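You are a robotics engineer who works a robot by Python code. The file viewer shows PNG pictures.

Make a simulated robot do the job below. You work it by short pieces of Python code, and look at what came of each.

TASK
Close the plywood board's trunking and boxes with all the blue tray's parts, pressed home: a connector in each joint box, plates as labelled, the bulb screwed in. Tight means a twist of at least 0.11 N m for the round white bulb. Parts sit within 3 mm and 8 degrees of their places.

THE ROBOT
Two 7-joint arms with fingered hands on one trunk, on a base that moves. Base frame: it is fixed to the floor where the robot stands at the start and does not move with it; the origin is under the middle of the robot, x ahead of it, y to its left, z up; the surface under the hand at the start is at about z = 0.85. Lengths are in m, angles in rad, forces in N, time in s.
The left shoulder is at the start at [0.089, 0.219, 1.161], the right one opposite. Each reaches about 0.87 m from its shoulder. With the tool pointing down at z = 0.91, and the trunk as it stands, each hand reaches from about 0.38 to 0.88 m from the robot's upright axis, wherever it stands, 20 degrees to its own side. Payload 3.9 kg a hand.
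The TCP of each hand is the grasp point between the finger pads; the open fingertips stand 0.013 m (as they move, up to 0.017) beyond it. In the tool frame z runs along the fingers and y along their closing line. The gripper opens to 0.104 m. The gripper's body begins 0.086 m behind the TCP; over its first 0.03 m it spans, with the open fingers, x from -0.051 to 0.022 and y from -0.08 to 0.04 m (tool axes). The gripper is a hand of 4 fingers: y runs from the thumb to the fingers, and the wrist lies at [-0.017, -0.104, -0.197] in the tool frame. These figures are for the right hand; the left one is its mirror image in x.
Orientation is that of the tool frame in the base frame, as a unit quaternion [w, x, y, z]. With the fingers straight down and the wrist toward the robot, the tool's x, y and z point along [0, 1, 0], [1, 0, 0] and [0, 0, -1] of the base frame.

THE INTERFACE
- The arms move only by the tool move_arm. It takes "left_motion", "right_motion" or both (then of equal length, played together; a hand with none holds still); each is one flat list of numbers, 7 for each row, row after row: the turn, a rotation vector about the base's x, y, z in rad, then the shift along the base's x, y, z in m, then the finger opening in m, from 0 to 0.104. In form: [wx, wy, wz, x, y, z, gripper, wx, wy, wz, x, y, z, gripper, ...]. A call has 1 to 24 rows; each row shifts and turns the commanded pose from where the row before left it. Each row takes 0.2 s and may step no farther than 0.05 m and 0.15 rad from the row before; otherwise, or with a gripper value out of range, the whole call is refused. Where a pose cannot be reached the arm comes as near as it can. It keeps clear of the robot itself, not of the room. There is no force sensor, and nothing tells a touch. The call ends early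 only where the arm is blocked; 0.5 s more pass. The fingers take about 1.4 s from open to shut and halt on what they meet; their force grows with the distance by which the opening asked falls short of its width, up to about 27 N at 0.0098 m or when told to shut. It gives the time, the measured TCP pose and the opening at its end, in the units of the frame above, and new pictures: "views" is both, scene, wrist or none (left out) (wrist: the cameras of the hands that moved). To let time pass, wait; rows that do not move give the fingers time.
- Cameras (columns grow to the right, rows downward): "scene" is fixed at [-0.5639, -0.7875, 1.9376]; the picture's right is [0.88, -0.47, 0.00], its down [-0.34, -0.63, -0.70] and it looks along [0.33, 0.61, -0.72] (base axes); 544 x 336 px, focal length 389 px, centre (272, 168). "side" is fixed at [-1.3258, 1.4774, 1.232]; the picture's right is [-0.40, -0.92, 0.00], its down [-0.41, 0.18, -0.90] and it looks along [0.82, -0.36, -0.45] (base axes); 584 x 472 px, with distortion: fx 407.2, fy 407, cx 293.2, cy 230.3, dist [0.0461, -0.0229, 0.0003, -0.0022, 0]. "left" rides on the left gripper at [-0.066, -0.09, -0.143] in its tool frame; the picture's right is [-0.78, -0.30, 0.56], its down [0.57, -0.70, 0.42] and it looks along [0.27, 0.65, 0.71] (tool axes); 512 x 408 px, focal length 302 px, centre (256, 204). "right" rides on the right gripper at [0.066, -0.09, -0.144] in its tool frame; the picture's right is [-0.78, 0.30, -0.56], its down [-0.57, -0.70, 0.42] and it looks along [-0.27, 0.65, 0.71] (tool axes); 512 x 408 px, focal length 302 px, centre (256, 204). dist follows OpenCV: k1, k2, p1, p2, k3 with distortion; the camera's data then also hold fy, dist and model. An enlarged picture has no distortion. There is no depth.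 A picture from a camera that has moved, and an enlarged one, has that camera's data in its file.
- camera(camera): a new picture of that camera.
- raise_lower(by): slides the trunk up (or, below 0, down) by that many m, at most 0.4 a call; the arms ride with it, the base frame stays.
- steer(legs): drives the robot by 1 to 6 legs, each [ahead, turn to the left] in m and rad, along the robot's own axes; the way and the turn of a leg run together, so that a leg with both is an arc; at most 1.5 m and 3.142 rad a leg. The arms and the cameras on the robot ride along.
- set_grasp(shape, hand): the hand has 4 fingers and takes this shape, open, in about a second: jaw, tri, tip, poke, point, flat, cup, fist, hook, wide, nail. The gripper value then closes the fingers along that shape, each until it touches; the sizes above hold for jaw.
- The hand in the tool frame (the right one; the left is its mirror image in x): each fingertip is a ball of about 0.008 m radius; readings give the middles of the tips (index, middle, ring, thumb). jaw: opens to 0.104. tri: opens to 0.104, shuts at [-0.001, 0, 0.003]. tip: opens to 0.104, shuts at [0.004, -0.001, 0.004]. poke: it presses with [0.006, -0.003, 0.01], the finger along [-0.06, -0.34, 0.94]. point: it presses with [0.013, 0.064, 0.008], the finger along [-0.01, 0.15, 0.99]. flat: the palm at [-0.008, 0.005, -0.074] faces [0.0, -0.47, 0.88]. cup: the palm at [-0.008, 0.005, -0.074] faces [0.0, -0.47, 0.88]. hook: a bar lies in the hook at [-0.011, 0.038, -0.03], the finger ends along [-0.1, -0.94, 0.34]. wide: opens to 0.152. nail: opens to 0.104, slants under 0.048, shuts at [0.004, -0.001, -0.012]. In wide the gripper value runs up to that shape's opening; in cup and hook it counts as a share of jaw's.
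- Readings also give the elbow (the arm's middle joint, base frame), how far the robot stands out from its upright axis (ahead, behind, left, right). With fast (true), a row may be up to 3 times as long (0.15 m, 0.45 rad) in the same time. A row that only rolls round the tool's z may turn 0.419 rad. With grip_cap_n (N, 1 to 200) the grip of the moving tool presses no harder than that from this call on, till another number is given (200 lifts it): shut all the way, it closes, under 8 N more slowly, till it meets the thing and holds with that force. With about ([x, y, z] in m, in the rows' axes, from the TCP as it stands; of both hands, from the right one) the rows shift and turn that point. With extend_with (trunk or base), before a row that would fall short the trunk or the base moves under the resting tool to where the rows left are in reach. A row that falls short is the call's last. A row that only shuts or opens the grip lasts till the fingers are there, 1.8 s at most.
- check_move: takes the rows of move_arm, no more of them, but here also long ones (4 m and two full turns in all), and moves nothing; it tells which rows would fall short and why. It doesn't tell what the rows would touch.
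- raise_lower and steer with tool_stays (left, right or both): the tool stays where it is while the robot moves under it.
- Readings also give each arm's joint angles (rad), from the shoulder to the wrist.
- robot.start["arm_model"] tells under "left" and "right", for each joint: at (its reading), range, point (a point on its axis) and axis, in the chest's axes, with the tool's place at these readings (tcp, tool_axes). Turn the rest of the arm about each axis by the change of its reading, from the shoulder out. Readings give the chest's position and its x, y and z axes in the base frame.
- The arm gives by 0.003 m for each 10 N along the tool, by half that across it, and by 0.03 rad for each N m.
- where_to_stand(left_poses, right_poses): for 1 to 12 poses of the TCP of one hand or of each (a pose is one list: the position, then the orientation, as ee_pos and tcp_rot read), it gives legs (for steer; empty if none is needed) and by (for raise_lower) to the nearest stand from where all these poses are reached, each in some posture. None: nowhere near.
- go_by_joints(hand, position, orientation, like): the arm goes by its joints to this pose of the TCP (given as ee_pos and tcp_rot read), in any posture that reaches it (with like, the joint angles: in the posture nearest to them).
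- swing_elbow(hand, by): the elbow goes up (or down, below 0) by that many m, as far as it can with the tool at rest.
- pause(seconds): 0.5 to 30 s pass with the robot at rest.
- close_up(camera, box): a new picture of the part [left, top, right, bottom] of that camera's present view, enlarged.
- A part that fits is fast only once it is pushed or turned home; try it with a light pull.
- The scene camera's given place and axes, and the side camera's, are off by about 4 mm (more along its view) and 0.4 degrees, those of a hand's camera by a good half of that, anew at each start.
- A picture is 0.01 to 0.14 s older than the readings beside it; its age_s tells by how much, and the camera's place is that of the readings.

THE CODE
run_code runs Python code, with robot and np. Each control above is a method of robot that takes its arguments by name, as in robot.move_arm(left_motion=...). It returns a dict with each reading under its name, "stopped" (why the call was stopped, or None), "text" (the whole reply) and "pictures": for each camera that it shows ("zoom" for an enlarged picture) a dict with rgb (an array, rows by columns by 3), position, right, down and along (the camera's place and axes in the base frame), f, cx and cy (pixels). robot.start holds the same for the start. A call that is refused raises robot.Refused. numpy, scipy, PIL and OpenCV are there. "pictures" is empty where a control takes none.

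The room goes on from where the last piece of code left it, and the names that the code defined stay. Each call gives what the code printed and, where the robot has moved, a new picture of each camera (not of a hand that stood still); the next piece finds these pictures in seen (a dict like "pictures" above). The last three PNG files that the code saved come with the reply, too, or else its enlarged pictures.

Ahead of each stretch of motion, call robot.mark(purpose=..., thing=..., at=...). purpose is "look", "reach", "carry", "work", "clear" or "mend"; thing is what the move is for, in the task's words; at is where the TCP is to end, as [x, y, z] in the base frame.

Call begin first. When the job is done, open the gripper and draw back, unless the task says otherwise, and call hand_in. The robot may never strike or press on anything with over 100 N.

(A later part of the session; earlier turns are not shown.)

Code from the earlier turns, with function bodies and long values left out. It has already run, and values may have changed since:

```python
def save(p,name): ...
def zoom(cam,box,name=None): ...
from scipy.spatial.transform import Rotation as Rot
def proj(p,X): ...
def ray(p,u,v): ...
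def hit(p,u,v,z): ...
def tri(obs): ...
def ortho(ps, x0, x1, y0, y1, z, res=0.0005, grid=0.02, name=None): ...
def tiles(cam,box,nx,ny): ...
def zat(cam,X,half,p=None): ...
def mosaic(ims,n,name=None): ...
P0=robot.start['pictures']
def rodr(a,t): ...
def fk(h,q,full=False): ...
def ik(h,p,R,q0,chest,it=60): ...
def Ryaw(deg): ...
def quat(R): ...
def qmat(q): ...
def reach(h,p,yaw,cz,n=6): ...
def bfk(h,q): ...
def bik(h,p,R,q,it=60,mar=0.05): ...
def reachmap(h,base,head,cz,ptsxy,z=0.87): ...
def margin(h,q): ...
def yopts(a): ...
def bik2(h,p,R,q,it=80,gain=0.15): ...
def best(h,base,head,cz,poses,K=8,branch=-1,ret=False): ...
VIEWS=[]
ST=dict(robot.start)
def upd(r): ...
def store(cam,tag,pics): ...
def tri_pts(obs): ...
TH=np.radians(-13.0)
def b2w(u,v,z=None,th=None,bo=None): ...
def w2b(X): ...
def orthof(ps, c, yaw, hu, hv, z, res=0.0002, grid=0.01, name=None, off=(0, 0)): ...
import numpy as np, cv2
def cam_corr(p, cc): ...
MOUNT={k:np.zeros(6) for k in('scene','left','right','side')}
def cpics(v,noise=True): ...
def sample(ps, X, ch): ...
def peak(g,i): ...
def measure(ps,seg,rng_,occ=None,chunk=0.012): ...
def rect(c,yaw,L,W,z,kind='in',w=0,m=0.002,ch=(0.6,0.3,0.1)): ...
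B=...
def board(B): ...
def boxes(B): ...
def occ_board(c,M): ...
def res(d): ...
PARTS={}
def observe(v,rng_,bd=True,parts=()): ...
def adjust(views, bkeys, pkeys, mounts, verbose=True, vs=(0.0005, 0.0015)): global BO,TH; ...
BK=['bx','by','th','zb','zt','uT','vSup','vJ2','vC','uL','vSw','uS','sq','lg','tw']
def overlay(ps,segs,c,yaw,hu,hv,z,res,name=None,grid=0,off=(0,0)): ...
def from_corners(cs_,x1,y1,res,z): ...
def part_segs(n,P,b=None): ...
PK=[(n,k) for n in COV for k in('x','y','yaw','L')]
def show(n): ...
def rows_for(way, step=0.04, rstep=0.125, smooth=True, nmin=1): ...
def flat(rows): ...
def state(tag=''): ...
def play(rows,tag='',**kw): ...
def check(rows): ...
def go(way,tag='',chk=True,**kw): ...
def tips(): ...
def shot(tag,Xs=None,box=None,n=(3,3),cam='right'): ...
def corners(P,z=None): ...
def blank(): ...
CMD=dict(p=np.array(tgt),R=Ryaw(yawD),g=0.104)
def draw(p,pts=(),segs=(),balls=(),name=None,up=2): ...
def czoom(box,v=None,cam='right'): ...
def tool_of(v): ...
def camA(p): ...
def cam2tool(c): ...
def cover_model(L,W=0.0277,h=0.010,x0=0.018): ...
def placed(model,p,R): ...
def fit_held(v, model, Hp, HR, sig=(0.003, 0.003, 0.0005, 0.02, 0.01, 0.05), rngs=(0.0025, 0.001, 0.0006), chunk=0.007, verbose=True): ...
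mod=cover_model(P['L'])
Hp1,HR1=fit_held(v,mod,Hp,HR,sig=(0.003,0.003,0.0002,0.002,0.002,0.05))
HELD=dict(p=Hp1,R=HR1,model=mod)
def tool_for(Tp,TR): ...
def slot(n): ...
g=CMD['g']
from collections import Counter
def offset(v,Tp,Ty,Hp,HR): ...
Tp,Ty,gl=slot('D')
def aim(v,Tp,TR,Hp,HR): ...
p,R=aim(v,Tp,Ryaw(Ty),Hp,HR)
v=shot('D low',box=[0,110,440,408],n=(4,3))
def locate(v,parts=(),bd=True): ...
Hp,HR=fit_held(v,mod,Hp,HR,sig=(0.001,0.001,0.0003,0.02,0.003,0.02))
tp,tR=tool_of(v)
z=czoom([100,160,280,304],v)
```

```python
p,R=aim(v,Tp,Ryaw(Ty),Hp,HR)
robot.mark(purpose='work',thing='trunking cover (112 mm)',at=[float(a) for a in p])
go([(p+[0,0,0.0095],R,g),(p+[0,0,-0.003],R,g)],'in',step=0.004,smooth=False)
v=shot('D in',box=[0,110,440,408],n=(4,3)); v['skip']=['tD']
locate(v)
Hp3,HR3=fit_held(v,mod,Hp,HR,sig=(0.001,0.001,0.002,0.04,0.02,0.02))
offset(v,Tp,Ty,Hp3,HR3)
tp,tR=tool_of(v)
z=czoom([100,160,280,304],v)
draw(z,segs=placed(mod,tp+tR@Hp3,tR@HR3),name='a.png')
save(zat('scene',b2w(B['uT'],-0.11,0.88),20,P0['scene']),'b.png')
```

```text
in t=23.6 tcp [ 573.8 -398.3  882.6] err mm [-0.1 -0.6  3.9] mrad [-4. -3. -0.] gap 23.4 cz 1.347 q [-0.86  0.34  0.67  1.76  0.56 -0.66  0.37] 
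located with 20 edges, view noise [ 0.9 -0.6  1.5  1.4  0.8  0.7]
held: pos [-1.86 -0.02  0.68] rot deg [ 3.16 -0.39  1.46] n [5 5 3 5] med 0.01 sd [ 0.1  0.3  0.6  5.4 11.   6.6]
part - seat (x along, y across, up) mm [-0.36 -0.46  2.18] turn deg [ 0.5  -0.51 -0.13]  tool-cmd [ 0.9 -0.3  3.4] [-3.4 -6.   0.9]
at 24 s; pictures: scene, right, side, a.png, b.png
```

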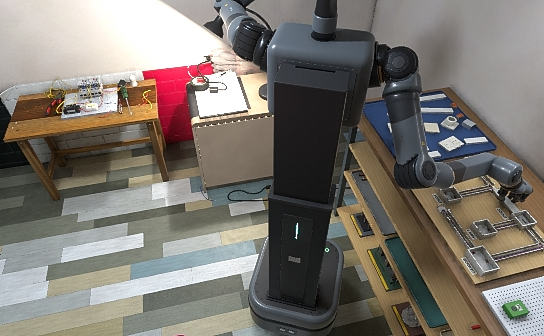

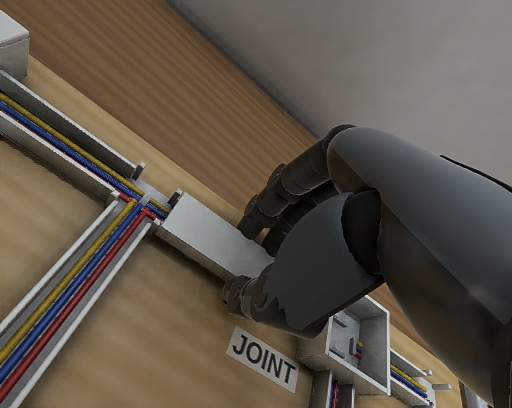

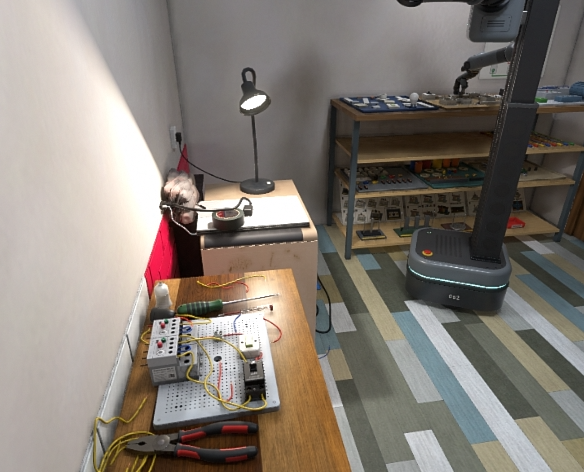

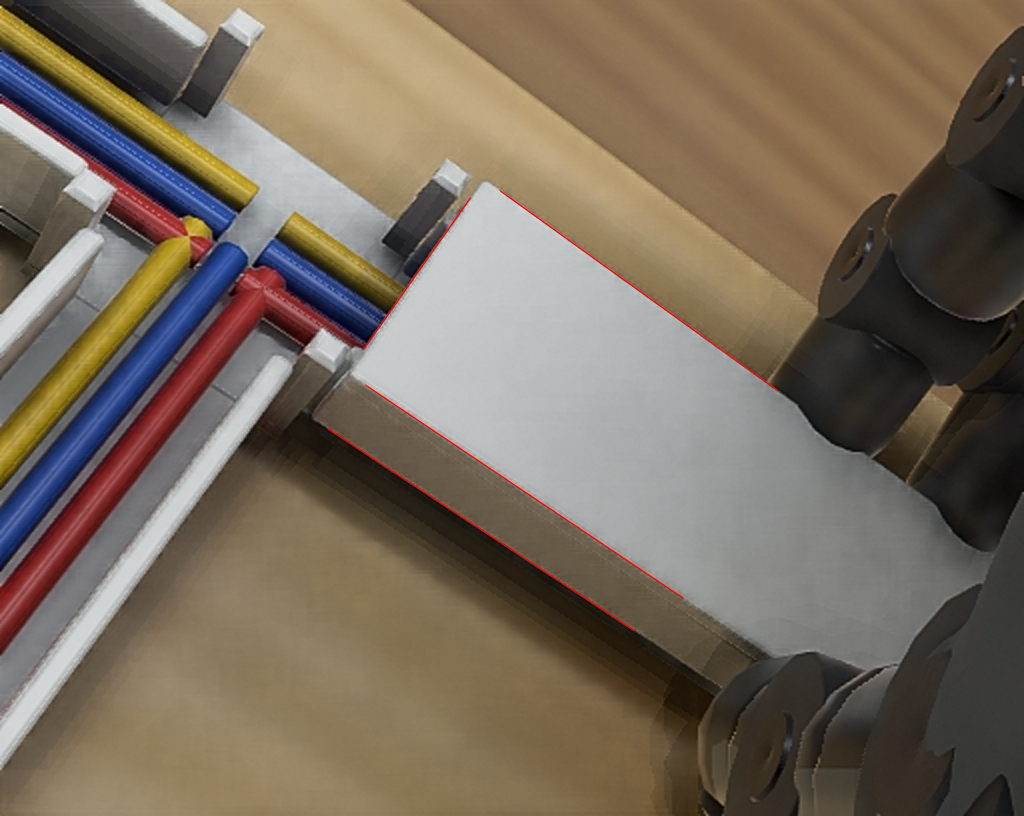

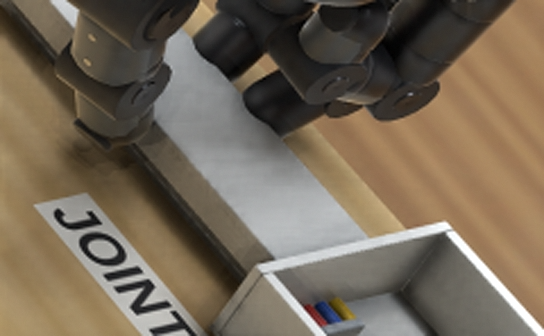

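```python
go([(p+[0,0,-0.008],R,g)],'press',step=0.003,smooth=False)
v=shot('D press',box=[0,110,440,408],n=(4,3)); v['skip']=['tD']
locate(v)
Hp3,HR3=fit_held(v,mod,Hp3,HR3,sig=(0.001,0.001,0.002,0.04,0.02,0.02))
offset(v,Tp,Ty,Hp3,HR3)
tp,tR=tool_of(v)
z=czoom([100,160,280,304],v)
draw(z,segs=placed(mod,tp+tR@Hp3,tR@HR3),name='a.png')
save(zat('scene',b2w(B['uT'],-0.11,0.88),20,P0['scene']),'b.png')
```

```text
press t=24.5 tcp [ 574.4 -397.9  881.2] err mm [ 0.5 -0.2  7.5] mrad [-5. -8. -0.] gap 23.8 cz 1.345 q [-0.85  0.34  0.67  1.75  0.56 -0.65  0.37] 
located with 20 edges, view noise [ 1.7 -1.2  0.5  0.9  3.2  0.3]
held: pos [-2.06 -0.24 -0.37] rot deg [ 3.4  -0.53  1.51] n [5 5 3 5] med 0.01 sd [ 0.1  0.3  0.6  5.4 11.   6.5]
part - seat (x along, y across, up) mm [-0.27 -0.43  2.28] turn deg [ 0.41 -0.62 -0.12]  tool-cmd [ 1.2 -0.1  7.5] [ -4.1 -11.6   2. ]
at 24 s; pictures: scene, side, a.png, b.png
```

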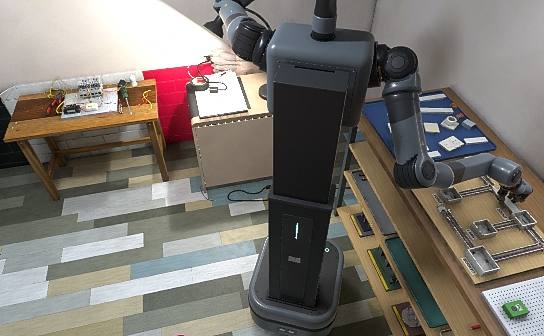

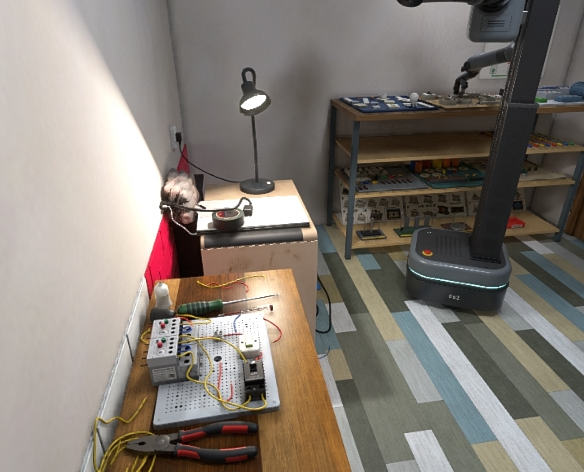

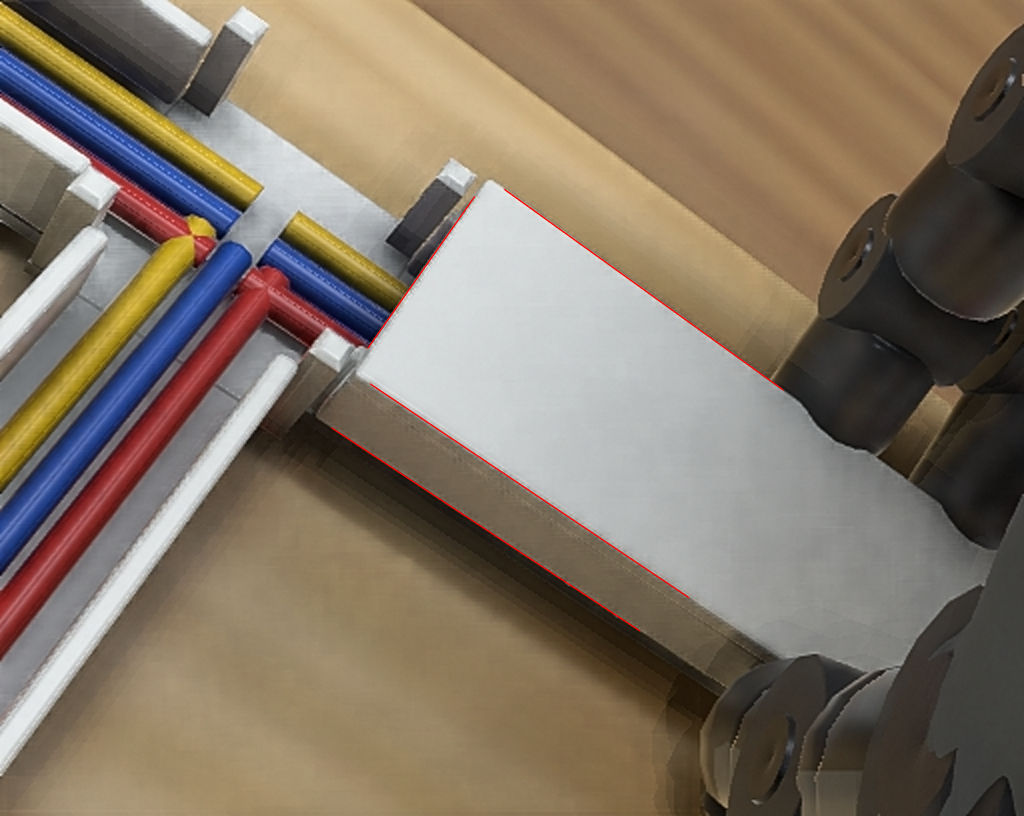

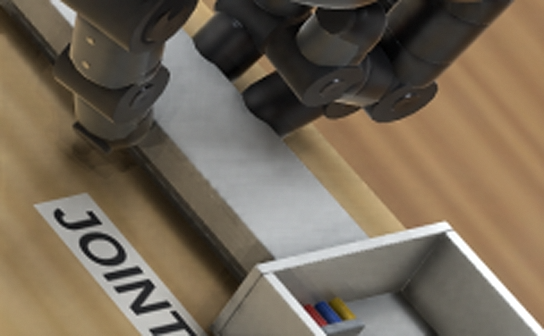

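```python
def look(tag,Hp,HR,sig=(0.001,0.001,0.002,0.04,0.02,0.02),skip=(),box=[0,110,440,408],zb=[100,160,280,304]):
    v=shot(tag,box=box,n=(4,3)); v['skip']=list(skip)
    locate(v)
    Hp,HR=fit_held(v,HELD['model'],Hp,HR,sig=sig)
    offset(v,Tp,Ty,Hp,HR); tp,tR=tool_of(v)
    draw(czoom(zb,v),segs=placed(HELD['model'],tp+tR@Hp,tR@HR),name='a.png')
    return v,Hp,HR
go([(p+[0,0,-0.0135],R,g)],'press',step=0.003,smooth=False)
v,Hp3,HR3=look('D press2',Hp3,HR3,skip=['tD'])
save(zat('scene',b2w(B['uT'],-0.11,0.88),20,P0['scene']),'b.png')
```

```text
press t=25.4 tcp [ 574.8 -398.1  879.9] err mm [ 0.9 -0.4 11.7] mrad [-6. -9.  1.] gap 25.0 cz 1.347 q [-0.85  0.33  0.66  1.74  0.55 -0.65  0.37] 
located with 20 edges, view noise [ 1.2 -0.9  0.4  1.1  1.7  0.3]
held: pos [-2.22 -0.29 -1.43] rot deg [ 3.51 -0.67  1.49] n [5 5 3 5] med 0.01 sd [ 0.1  0.3  0.6  5.4 11.   6.5]
part - seat (x along, y across, up) mm [-0.13 -0.34  1.14] turn deg [ 0.49 -0.84 -0.2 ]  tool-cmd [ 1.5  0.2 10.8] [ -5.6 -11.9   0.3]
at 25 s; pictures: scene, side, a.png, b.png
```

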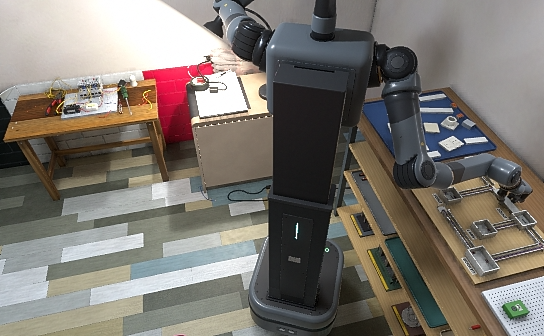

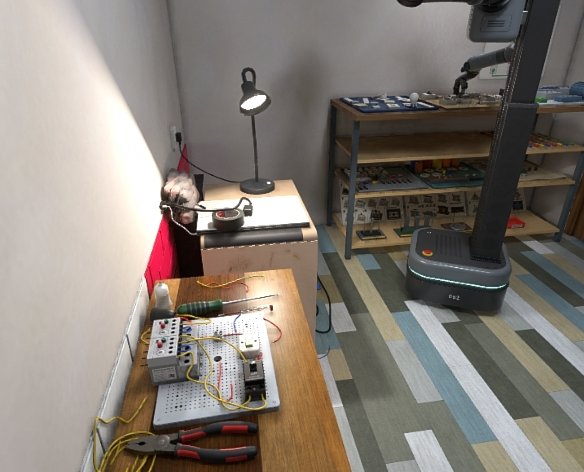

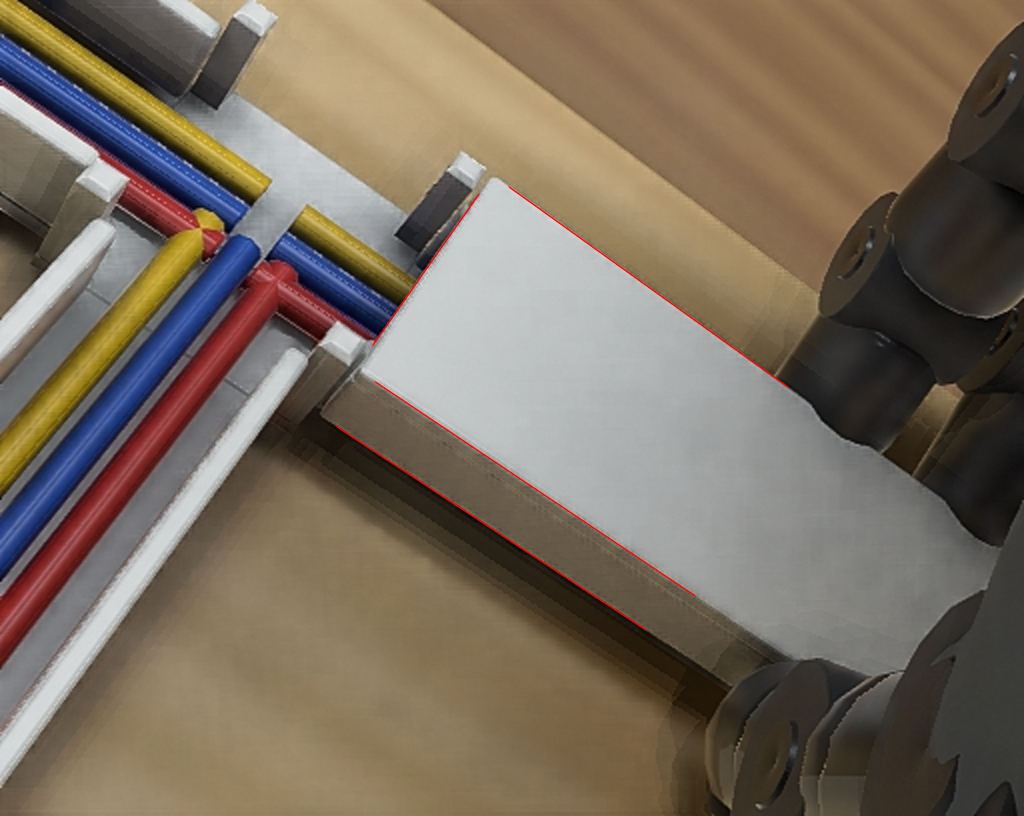

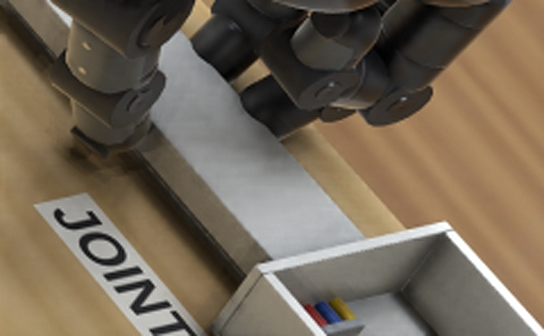

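```python
def seat_h(n,fr=(-0.45,0.45),pics=None,k=4):
    # height of cover n over its assumed seat, from the scene camera, taking it as centred
    Tp,Ty,gl=slot(n); TR=Ryaw(Ty); ex,ey=TR[:,0],TR[:,1]; L=PARTS[n]['L']; out=[]
    for a in np.linspace(fr[0],fr[1],k):
        M=Tp+ex*a*L
        ps=[cam_corr(zat('scene',M,22,P0['scene']),[MOUNT['scene']])]; c=ps[0]['position']; r=[]
        for s in (1,-1):
            o=measure(ps,(M+s*ey*0.01385-ex*.004,M+s*ey*0.01385+ex*.004,'in',0,-s*ey,(0.1,0.2,0.7)),0.004,None,0.02)
            r.append(-s*o[0][1]*(c[2]-M[2])/((M-c)@ey)*1e3 if o else np.nan)
        out.append(r)
    print('seat',n,np.round(out,2).tolist()); return np.array(out)
seat_h('D',(-0.35,0.45))
go([(p+[0,0,-0.017],R,g)],'press',step=0.003,smooth=False)
seat_h('D',(-0.35,0.45))
v,Hp3,HR3=look('D press3',Hp3,HR3,skip=['tD'])
```

```text
seat D [[0.65, 0.99], [-1.0, nan], [3.22, nan], [nan, 0.29]]
press t=26.3 tcp [ 575.  -398.6  878.2] err mm [ 1.1 -0.9 13.5] mrad [-10. -15.  -0.] gap 24.6 cz 1.346 q [-0.84  0.33  0.66  1.74  0.55 -0.64  0.36] 
seat D [[0.63, 1.0], [-0.63, 0.91], [nan, -1.76], [nan, 0.28]]
located with 20 edges, view noise [1.3 0.1 1.6 0.4 1.  0.7]
held: pos [-2.24 -0.38 -2.8 ] rot deg [ 3.8  -0.7   1.63] n [5 5 2 5] med 0.02 sd [ 0.1  0.3  0.6  5.4 10.7  6.4]
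part - seat (x along, y across, up) mm [-0.14 -0.49  1.32] turn deg [ 0.49 -0.99 -0.33]  tool-cmd [ 1.5  0.2 13.1] [ -8.8 -16.3   0.6]
at 26 s; pictures: scene, side, a.png
```

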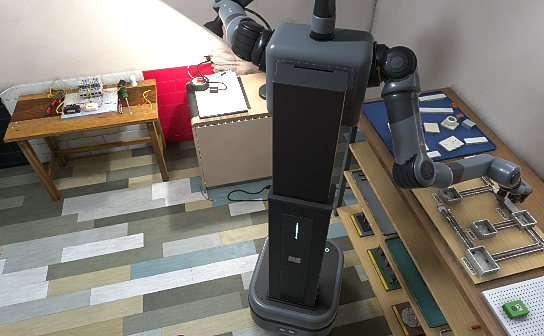

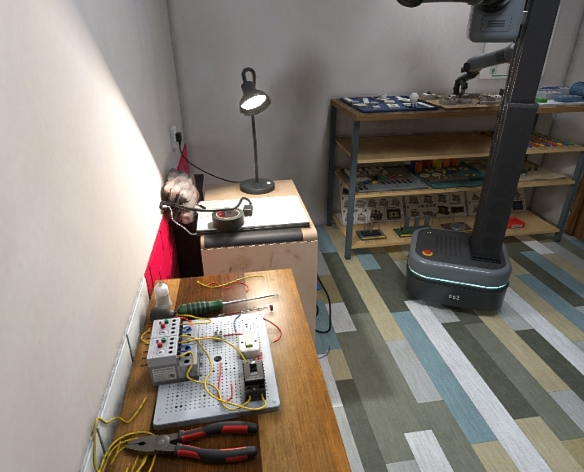

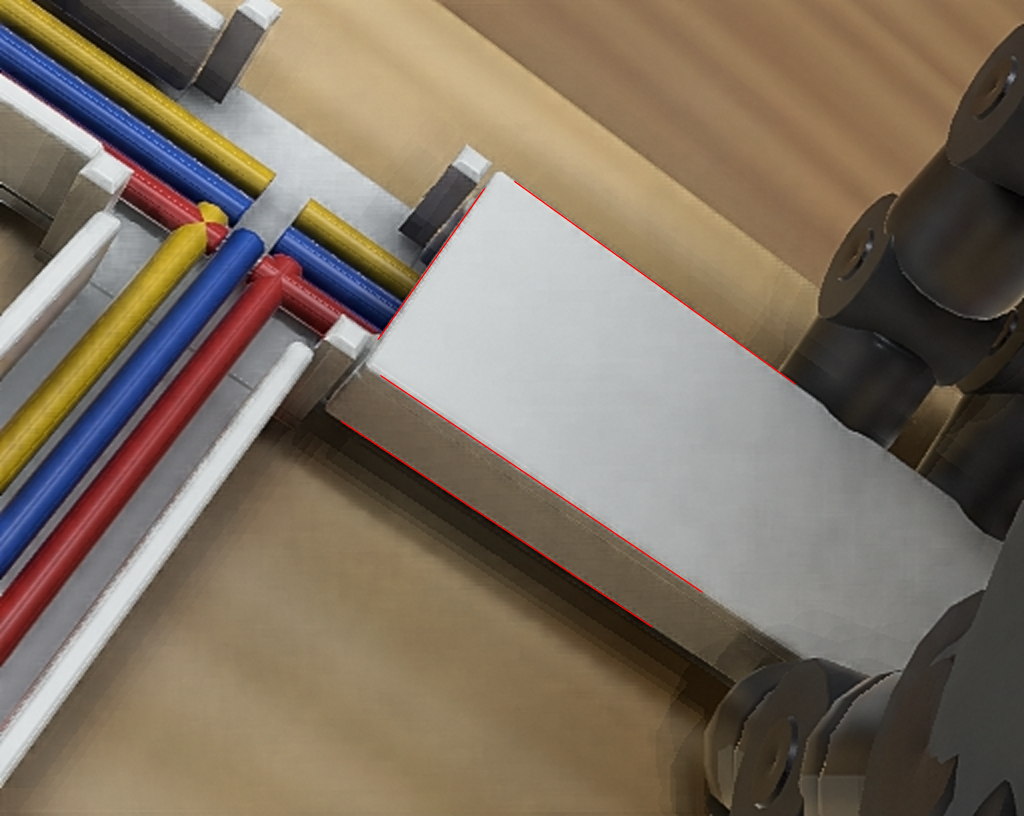

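```python
go([(p+[0,0,0.003],R,g)],'pull',step=0.008,smooth=False)
seat_h('D',(-0.35,0.45))
v,Hp3,HR3=look('D pull',Hp,HR,skip=['tD'])
```

```text
pull t=27.5 tcp [ 574.8 -397.6  881.8] err mm [ 0.9  0.1 -2.9] mrad [ 1.  1. -3.] gap 22.6 cz 1.346 q [-0.86  0.33  0.67  1.77  0.56 -0.66  0.37] 
seat D [[0.63, 0.99], [nan, 0.95], [2.67, nan], [nan, 0.41]]
located with 20 edges, view noise [ 0.6 -0.3  0.6 -0.1  1.   0.6]
held: pos [-2.1   0.02  0.53] rot deg [ 2.93 -0.45  1.32] n [5 5 3 5] med 0.01 sd [ 0.1  0.3  0.6  5.4 11.1  6.6]
part - seat (x along, y across, up) mm [-0.1  -0.32  1.1 ] turn deg [ 0.5  -0.46 -0.04]  tool-cmd [ 1.1  0.2 -3.8] [-0.5 -2.5 -0. ]
at 27 s; pictures: scene, right, left, side, a.png
```

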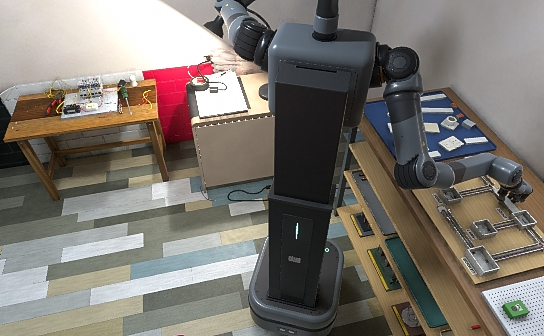

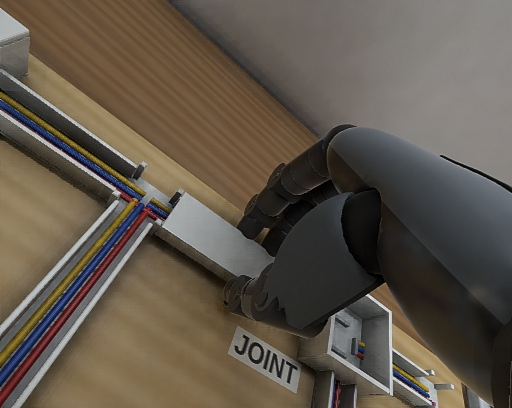

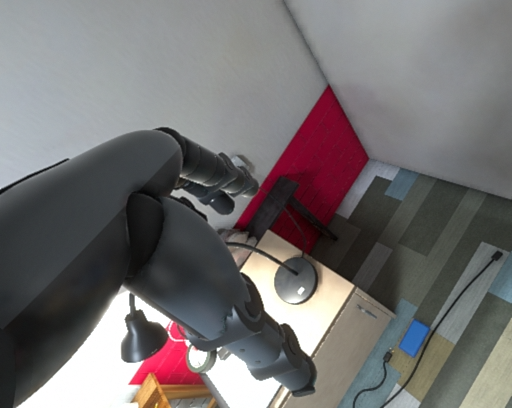

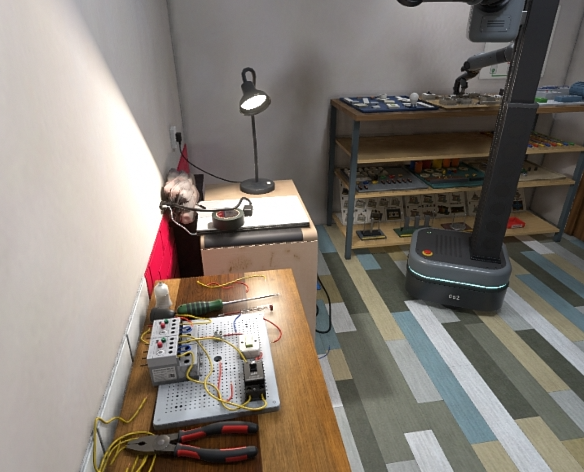

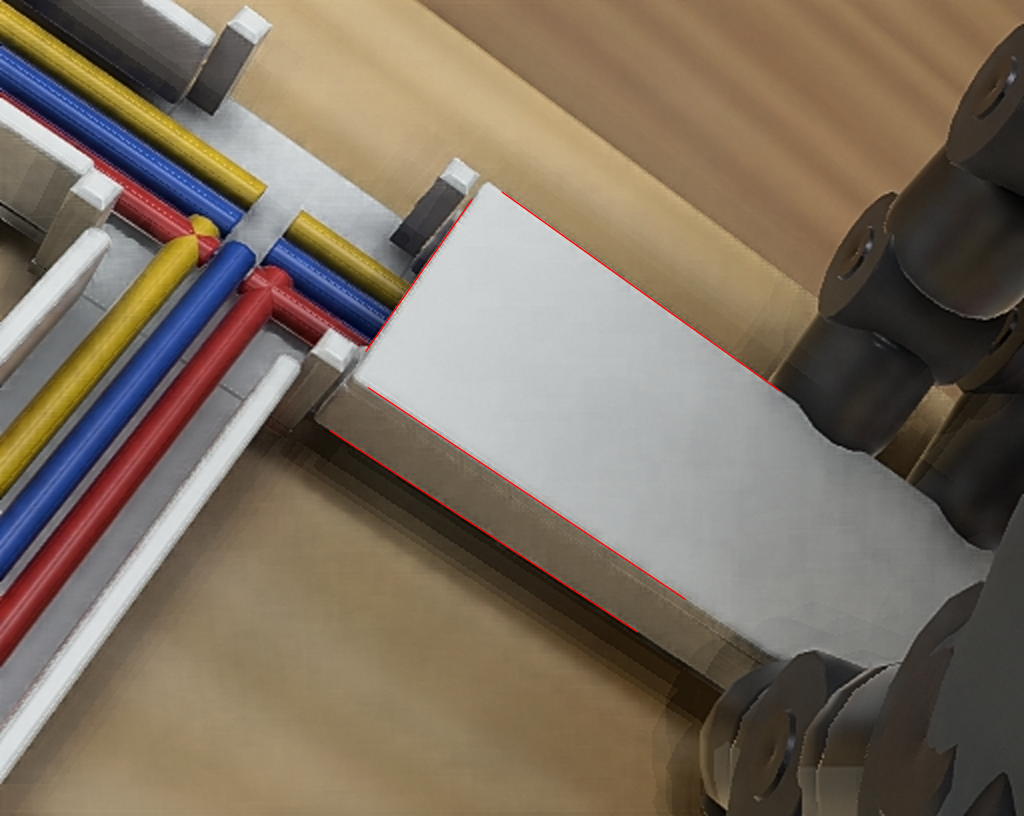

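```python
DONE=['D']
def slot(n,_s=slot):
    p,y,g=_s(n); return p+[0,0,0.0006],y,g
def mark(purpose,thing,at): robot.mark(purpose=purpose,thing=thing,at=[float(a) for a in at])
def trunk(by):
    r=upd(robot.raise_lower(by=float(by))); CMD['p']=CMD['p']+[0,0,by]; state('trunk'); return r
P=PARTS['B']; yaw=np.degrees(P['yaw'])+90; gp=np.array([P['x'],P['y'],B['zf']+0.0125]); print(yaw,gp)
mark('clear','trunking cover (112 mm)',CMD['p']+[0,0,0.04])
play([(CMD['p'],CMD['R'],0.040)],'open')
mark('reach','trunking cover (186 mm)',gp)
go([(CMD['p']+[0,0,0.04],CMD['R'],0.042),(np.array([0.62,-0.28,0.96]),Ryaw(0),0.042),(gp+[0,0,0.10],Ryaw(yaw),0.042)],'over')
trunk(-0.07)
```

```text
60.75200886745533 [0.73941015 0.12797852 0.86633244]
open t=28.9 tcp [ 572.3 -397.7  884.4] err mm [-1.6  0.  -0.3] mrad [ 0. -2.  0.] gap 39.8 cz 1.346 q [-0.86  0.33  0.67  1.77  0.56 -0.67  0.37] 
over t=32.6 tcp [738.1 128.8 966.2] err mm [-1.3  0.8 -0.1] mrad [ 2.  1. -1.] gap 41.7 cz 1.346 q [ 0.17  0.88 -0.09  1.52  1.   -0.99 -0.18] 
trunk t=34.0 tcp [737.8 128.8 897.7] err mm [-1.6  0.8  1.4] mrad [ 4.  1. -3.] gap 41.7 cz 1.278 q [ 0.17  0.88 -0.09  1.52  1.   -0.99 -0.18]
at 34 s; pictures: scene, right, left, side
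```

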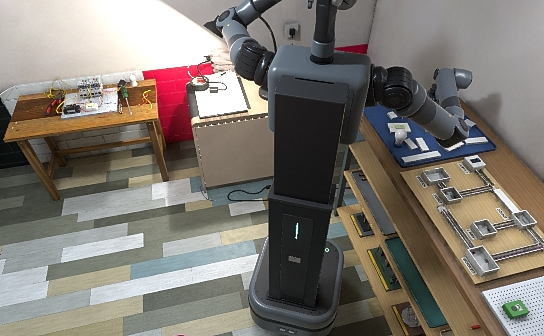

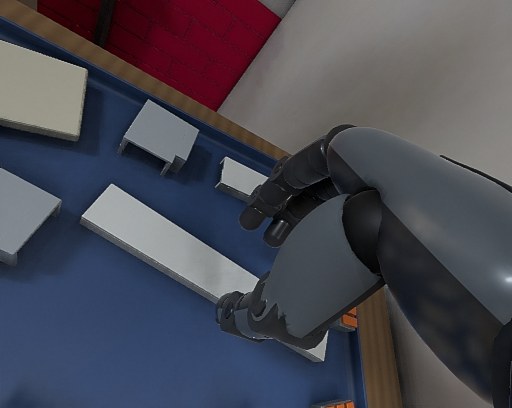

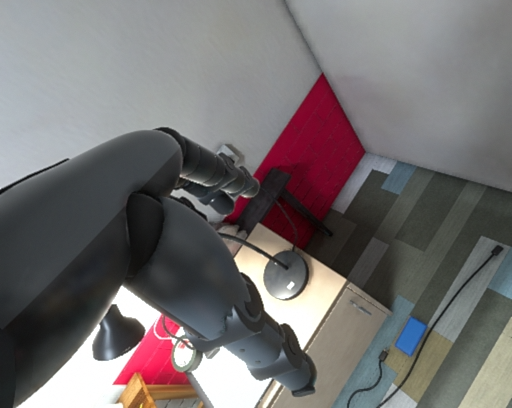

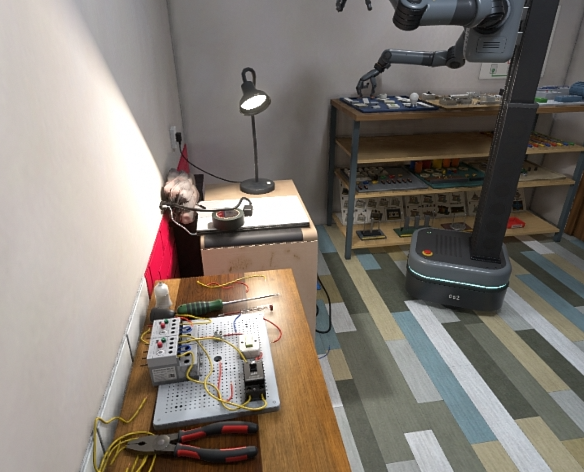

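```python
seat_h('D',(-0.35,0.45),k=5)
v=shot('B pre',box=[0,40,400,408],n=(4,4))
for rg in (0.003,0.001):
    observe(v,rg,bd=False,parts=list('AB'))
    sd=adjust([x for x in VIEWS if 'obs' in x and x['tag'] not in('D press','D press2','D press3','D in','D pull')],BK+['zf','zc'],PK,['scene','right','left'],verbose=rg==0.001)
show('B'); tp,tR=tool_of(v); print('tool-cmd',(tp-CMD['p'])*1e3,Rot.from_matrix(tR@CMD['R'].T).as_rotvec()*1e3)
save(zat('scene',slot('D')[0],30,P0['scene']),'a.png')
save(zoom('right',[90,80,230,192]),'b.png')
```

```text
seat D [[0.01, 0.18], [-0.11, 0.03], [-0.24, -0.05], [-0.32, -0.14], [-0.42, -0.24]]
scene start 72 med 0.04 mm [ 0. -0. -0.  0.  0. -0.]
left start 69 med 0.02 mm [ 0.1 -0.   0.1 -0.2 -0.4 -0.1]
right start 55 med 0.02 mm [ 0.   0.1 -0.7  0.1 -0.9  1.1]
scene up 169 med 0.03 mm [-0. -0. -0.  0. -0. -0.]
left up 63 med 0.02 mm [-0.1  0.  -0.2 -0.2  0.4 -0.4]
right up 61 med 0.04 mm [ 0.1  0.1  0.4  0.6  1.3 -2.1]
right h48 48 med 0.06 mm [-0.2  0.1 -0.  -0.  -0.5  0.3]
scene h48 65 med 0.03 mm [-0.  0.  0. -0. -0.  0.]
right D hi 46 med 0.04 mm [-0.  -0.2 -0.2  0.3 -0.8  0.7]
right D pre 26 med 0.03 mm [-0.2  0.  -0.1 -0.7 -0.3  0.1]
right D grip 9 med 0.01 mm [ 0.3 -0.  -0.   0.1  0.8  0.2]
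right D hover 18 med 0.01 mm [-0.6  0.4  0.  -0.6 -0.8 -0.1]
right D low 19 med 0.02 mm [ 0.4 -0.4  0.4  0.6  0.7  0.3]
right B pre 30 med 0.03 mm [ 0.3  0.   0.2 -0.6  0.4 -0.4]
bx=417.9(0.6) by=-290.9(0.5) th=-233.3(0.9) zb=889.2(1.4) zt=877.1(1.4) uT=177.3(0.1) vSup=120.0(20.0) vJ2=-155.4(0.1) vC=-256.6(0.2) uL=26.1(0.2) vSw=97.2(0.2) uS=-52.0(0.2) sq=53.1(0.1) lg=81.1(0.2) tw=19.6(0.0) zf=853.7(1.4) zc=863.6(1.4)
scene [-2.2 -0.8  2.3  3.3  1.2 -2.5] [1.6 1.3 1.4 0.5 0.9 0.7]
right [ 1.2  2.3  1.  -1.4  0.2  0.5] [0.9 0.8 1.  1.  1.  0.8]
left [-0.   0.1 -0.9 -2.9  0.2 -3.3] [1.1 1.1 1.1 1.6 1.5 1.4]
B {'x': 739.0, 'y': 126.7, 'yaw': -29.3, 'L': 186.2, 'W': 27.7, 'z': 865.0}
tool-cmd [-2.22486155  1.84780417  0.33843382] [ 5.86795606  2.07406543 -2.40137219]
at 34 s; pictures: a.png, b.png
```

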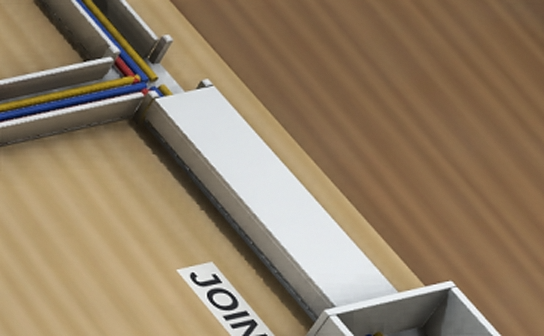

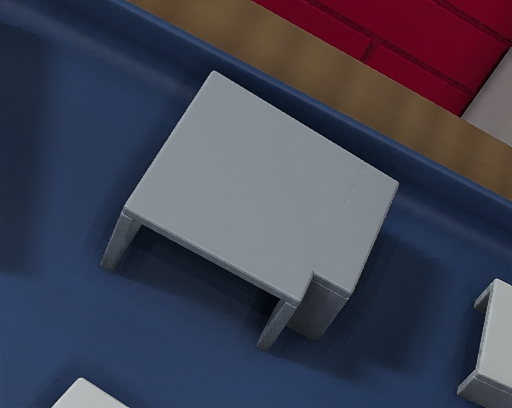

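```python
def aim_tool(v,p,R):
    tp,tR=tool_of(v); return CMD['p']+(p-tp), R@tR.T@CMD['R']
def grab_cover(n,v,yaw,shift=0.0,gopen=0.042,zt=0.0117,tag=None,side=0.0):
    P=PARTS[n]; R0=Ryaw(yaw)
    p,R=aim_tool(v,np.array([P['x'],P['y'],B['zf']+zt])+R0[:,0]*shift+R0[:,1]*side,R0)
    rows=rows_for([(p+[0,0,0.018],R,gopen),(p,R,gopen)],step=0.014)+[(p,R,0.018)]
    play(rows,'grip'); print(ST['right_fingertips'])
    v=shot(n+' grip',box=[0,60,400,408],n=(4,4)); 
    return v
def held_on_floor(n,v,yaw,others,x0=0.018):
    P=PARTS[n]; locate(v,parts=others,bd=False); tp,tR=tool_of(v)
    Hp=tR.T@(np.array([P['x'],P['y'],B['zc']])-tp); HR=tR.T@Ryaw(yaw)
    mod=cover_model(P['L'],x0=x0)
    Hp,HR=fit_held(v,mod,Hp,HR,sig=(0.003,0.003,0.0003,0.003,0.002,0.05))
    HELD.update(p=Hp,R=HR,model=mod)
    draw(czoom([40,130,300,337],v),segs=placed(mod,tp+tR@Hp,tR@HR),name='a.png')
v=grab_cover('B',v,yaw)
held_on_floor('B',v,yaw,['A'])
```

```text
grip t=36.3 tcp [739.3 128.2 866.9] err mm [-1.9  3.3  1.8] mrad [ 5. -2. -4.] gap 23.9 cz 1.278 q [ 0.18  0.84 -0.12  1.45  0.98 -0.94 -0.22] 
[[0.009, 0.0216, 0.0042], [-0.0115, 0.0206, 0.0031], [-0.0296, -0.0071, -0.0596], [0.0002, -0.0176, 0.0018]]
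located with 8 edges, view noise [ 0.3 -0.2 -0.1  0.1  0.2  1.4]
held: pos [-1.66 -4.1   1.85] rot deg [0.15 0.22 1.14] n [ 0 10  3] med 0.00 sd [0.1 0.2 0.3 3.  2.  1.9]
at 36 s; pictures: scene, right, side, a.png
```

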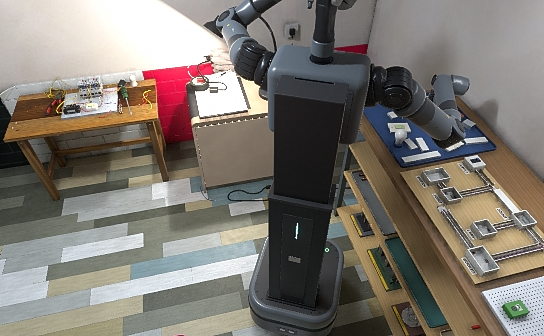

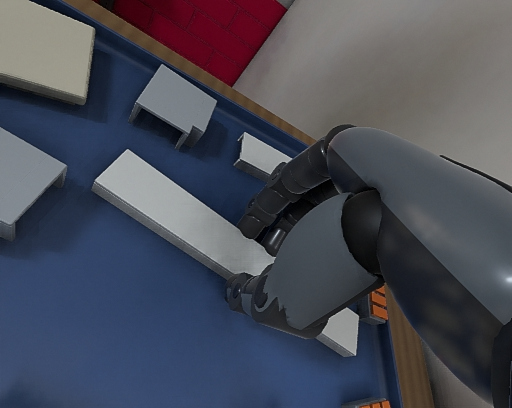

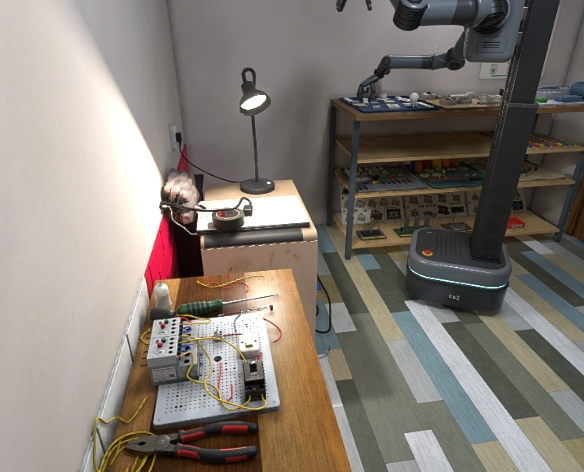

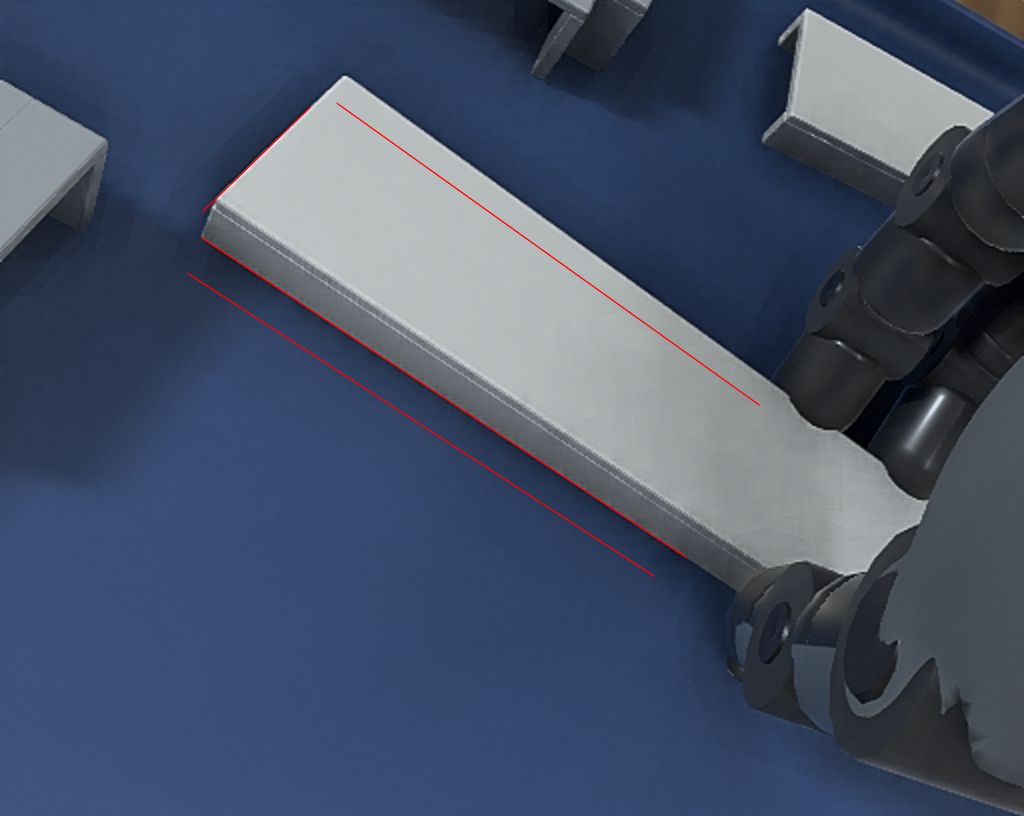

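```python
def cover_model(L,W=0.0277,h=0.010,x0=0.018):
    ch=(0.6,0.3,0.1); a=np.array
    m=[(a([x0,W/2,0]),a([L/2-.002,W/2,0]),'any',0,a([0,-1.,0]),ch),(a([x0,-W/2,0]),a([L/2-.002,-W/2,0]),'in',0,a([0,1.,0]),ch),
            (a([L/2,-W/2+.003,0]),a([L/2,W/2-.003,0]),'any',0,a([-1.,0,0]),ch),(a([x0,-W/2,h]),a([L/2-.002,-W/2,h]),'any',0,a([0,1.,0]),ch)]
    if L>0.15: m+=[(a([-0.062,-W/2,0]),a([-L/2+.002,-W/2,0]),'in',0,a([0,1.,0]),ch),(a([-L/2,-W/2+.002,0]),a([-L/2,0.002,0]),'any',0,a([1.,0,0]),ch)]
    return m
def held_on_floor(n,v,yaw,others,x0=0.018,y0=0.001):
    P=PARTS[n]; 
    if others: locate(v,parts=others,bd=False)
    tp,tR=tool_of(v)
    Hp=tR.T@(np.array([P['x'],P['y'],B['zc']])-tp); HR=tR.T@Ryaw(yaw); print('before',np.round(Hp*1e3,1)); Hp[1]=y0
    mod=cover_model(P['L'],x0=x0)
    Hp,HR=fit_held(v,mod,Hp,HR,sig=(0.003,0.003,0.0003,0.003,0.002,0.05),rngs=(0.003,0.0015,0.0006))
    HELD.update(p=Hp,R=HR,model=mod)
    draw(czoom([70,130,380,377],v),segs=placed(mod,tp+tR@Hp,tR@HR),name='a.png')
held_on_floor('B',v,yaw,[])
Tp,Ty,gl=slot('B'); print(Tp,Ty,gl)
p,R=tool_for(Tp+[0,0,0.025],Ryaw(Ty)); g=CMD['g']
way=[(CMD['p']+[0,0,0.03],CMD['R'],g),(np.array([0.70,0.06,0.95]),CMD['R'],g),(np.array([p[0]+0.02,p[1]+0.04,0.945]),R,g),(p,R,g)]
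print(check(rows_for(way)+[(p-[0,0,0.04],R,g)]))
```

```text
before [-1.  -1.2  1.8]
held: pos [-1.63  1.33  2.38] rot deg [0.46 0.04 1.21] n [ 9 10  3 10  4  2] med 0.03 sd [0.1 0.1 0.1 2.3 1.6 1. ]
[ 0.42661491 -0.55674647  0.87965339] 76.63291105893255 0.18775532717761473
every row is in reach
right fingertips at the last pose, as now bent (base frame): [[0.419, -0.534, 0.863], [0.438, -0.54, 0.864], [0.451, -0.57, 0.927], [0.42, -0.574, 0.865]]
at 36 s; pictures: scene, side, a.png
```

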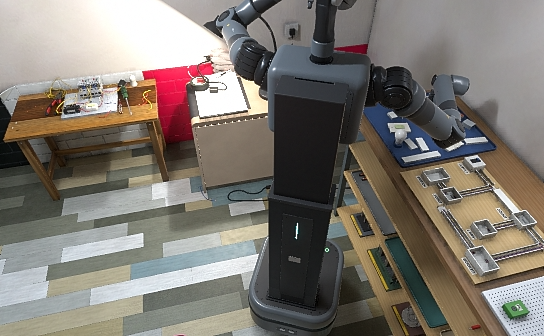

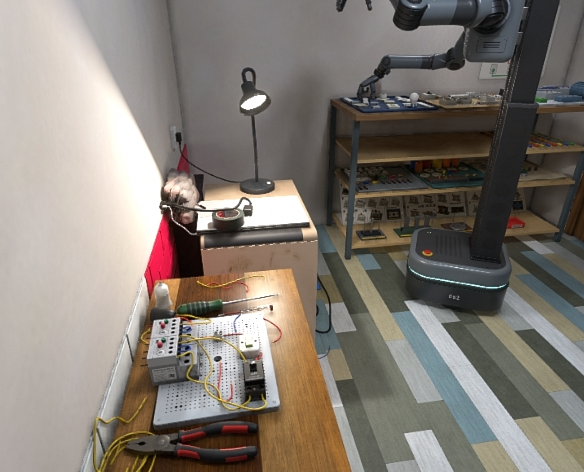

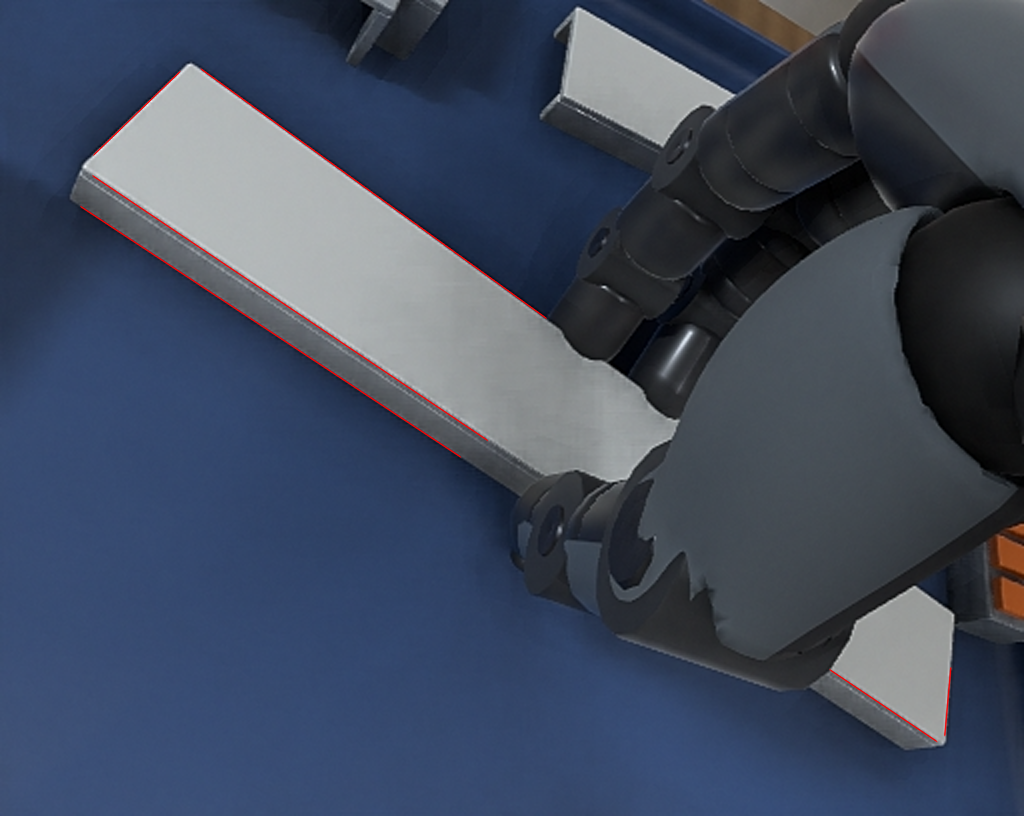

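```python
mark('carry','trunking cover (186 mm)',p-[0,0,0.025])
go(way,'hover')
def cal_views(): return [x for x in VIEWS if 'obs' in x and not any(k in x['tag'] for k in('press',' in','pull'))]
def look(tag,sig=(0.001,0.001,0.0003,0.02,0.003,0.02),skip=(),box=[0,60,480,408],zb=[70,130,380,377],cal=False,keep=True,n=(4,4),rngs=(0.0025,0.001,0.0006)):
    v=shot(tag,box=box,n=n); v['skip']=list(skip)+['t'+k for k in DONE]+[k for k in DONE]
    locate(v)
    if cal: adjust(cal_views(),BK+['zf','zc'],PK,['scene','right','left'],verbose=False); print('mount',np.round(MOUNT['right']*1e3,1),'view',np.round(v['d']*1e3,1))
    Hp,HR=fit_held(v,HELD['model'],HELD['p'],HELD['R'],sig=sig,rngs=rngs)
    if keep: HELD.update(p=Hp,R=HR)
    Tp,Ty=TARGET()[:2]
    offset(v,Tp,Ty,Hp,HR); tp,tR=tool_of(v)
    draw(czoom(zb,v),segs=placed(HELD['model'],tp+tR@Hp,tR@HR),name='a.png')
    return v
TARGET=lambda: slot('B')
v=look('B hover',skip=['tB'],cal=True); print(Counter(o[0] for o in v['obs']))
```

```text
hover t=41.2 tcp [ 422.7 -554.8  907.6] err mm [-2.   2.9  0.6] mrad [-2. -0.  2.] gap 25.1 cz 1.279 q [-0.89  0.77  1.2   0.87  1.67 -1.82 -2.06] 
located with 43 edges, view noise [-1.   0.6  0.2 -0.2 -1.1  0.1]
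mount [ 1.2  2.3  0.9 -1.1 -0.1  0.5] view [-0.6  0.4  0.2 -0.3 -1.3  0. ]
held: pos [-1.91  0.49  2.34] rot deg [1.88 0.01 1.25] n [10 10  3 10  4  2] med 0.02 sd [0.1 0.1 0.1 3.3 1.9 1.1]
part - seat (x along, y across, up) mm [ 2.52  0.49 24.7 ] turn deg [ 1.44 -0.11  0.03]  tool-cmd [-2.4  2.2 -0.1] [-0.7 -0.8  1.5]
Counter({'tH0': 7, 'tH1': 7, 'So0': 3, 'tA0': 3, 'tA1': 3, 'J10': 2, 'La0': 2, 'La1': 2, 'La2': 2, 'La3': 2, 'So1': 2, 'So2': 2, 'J11': 1, 'J13': 1, 'Sw0': 1, 'tF1': 1, 'tG0': 1, 'tG1': 1})
at 41 s; pictures: scene, right, side, a.png
```

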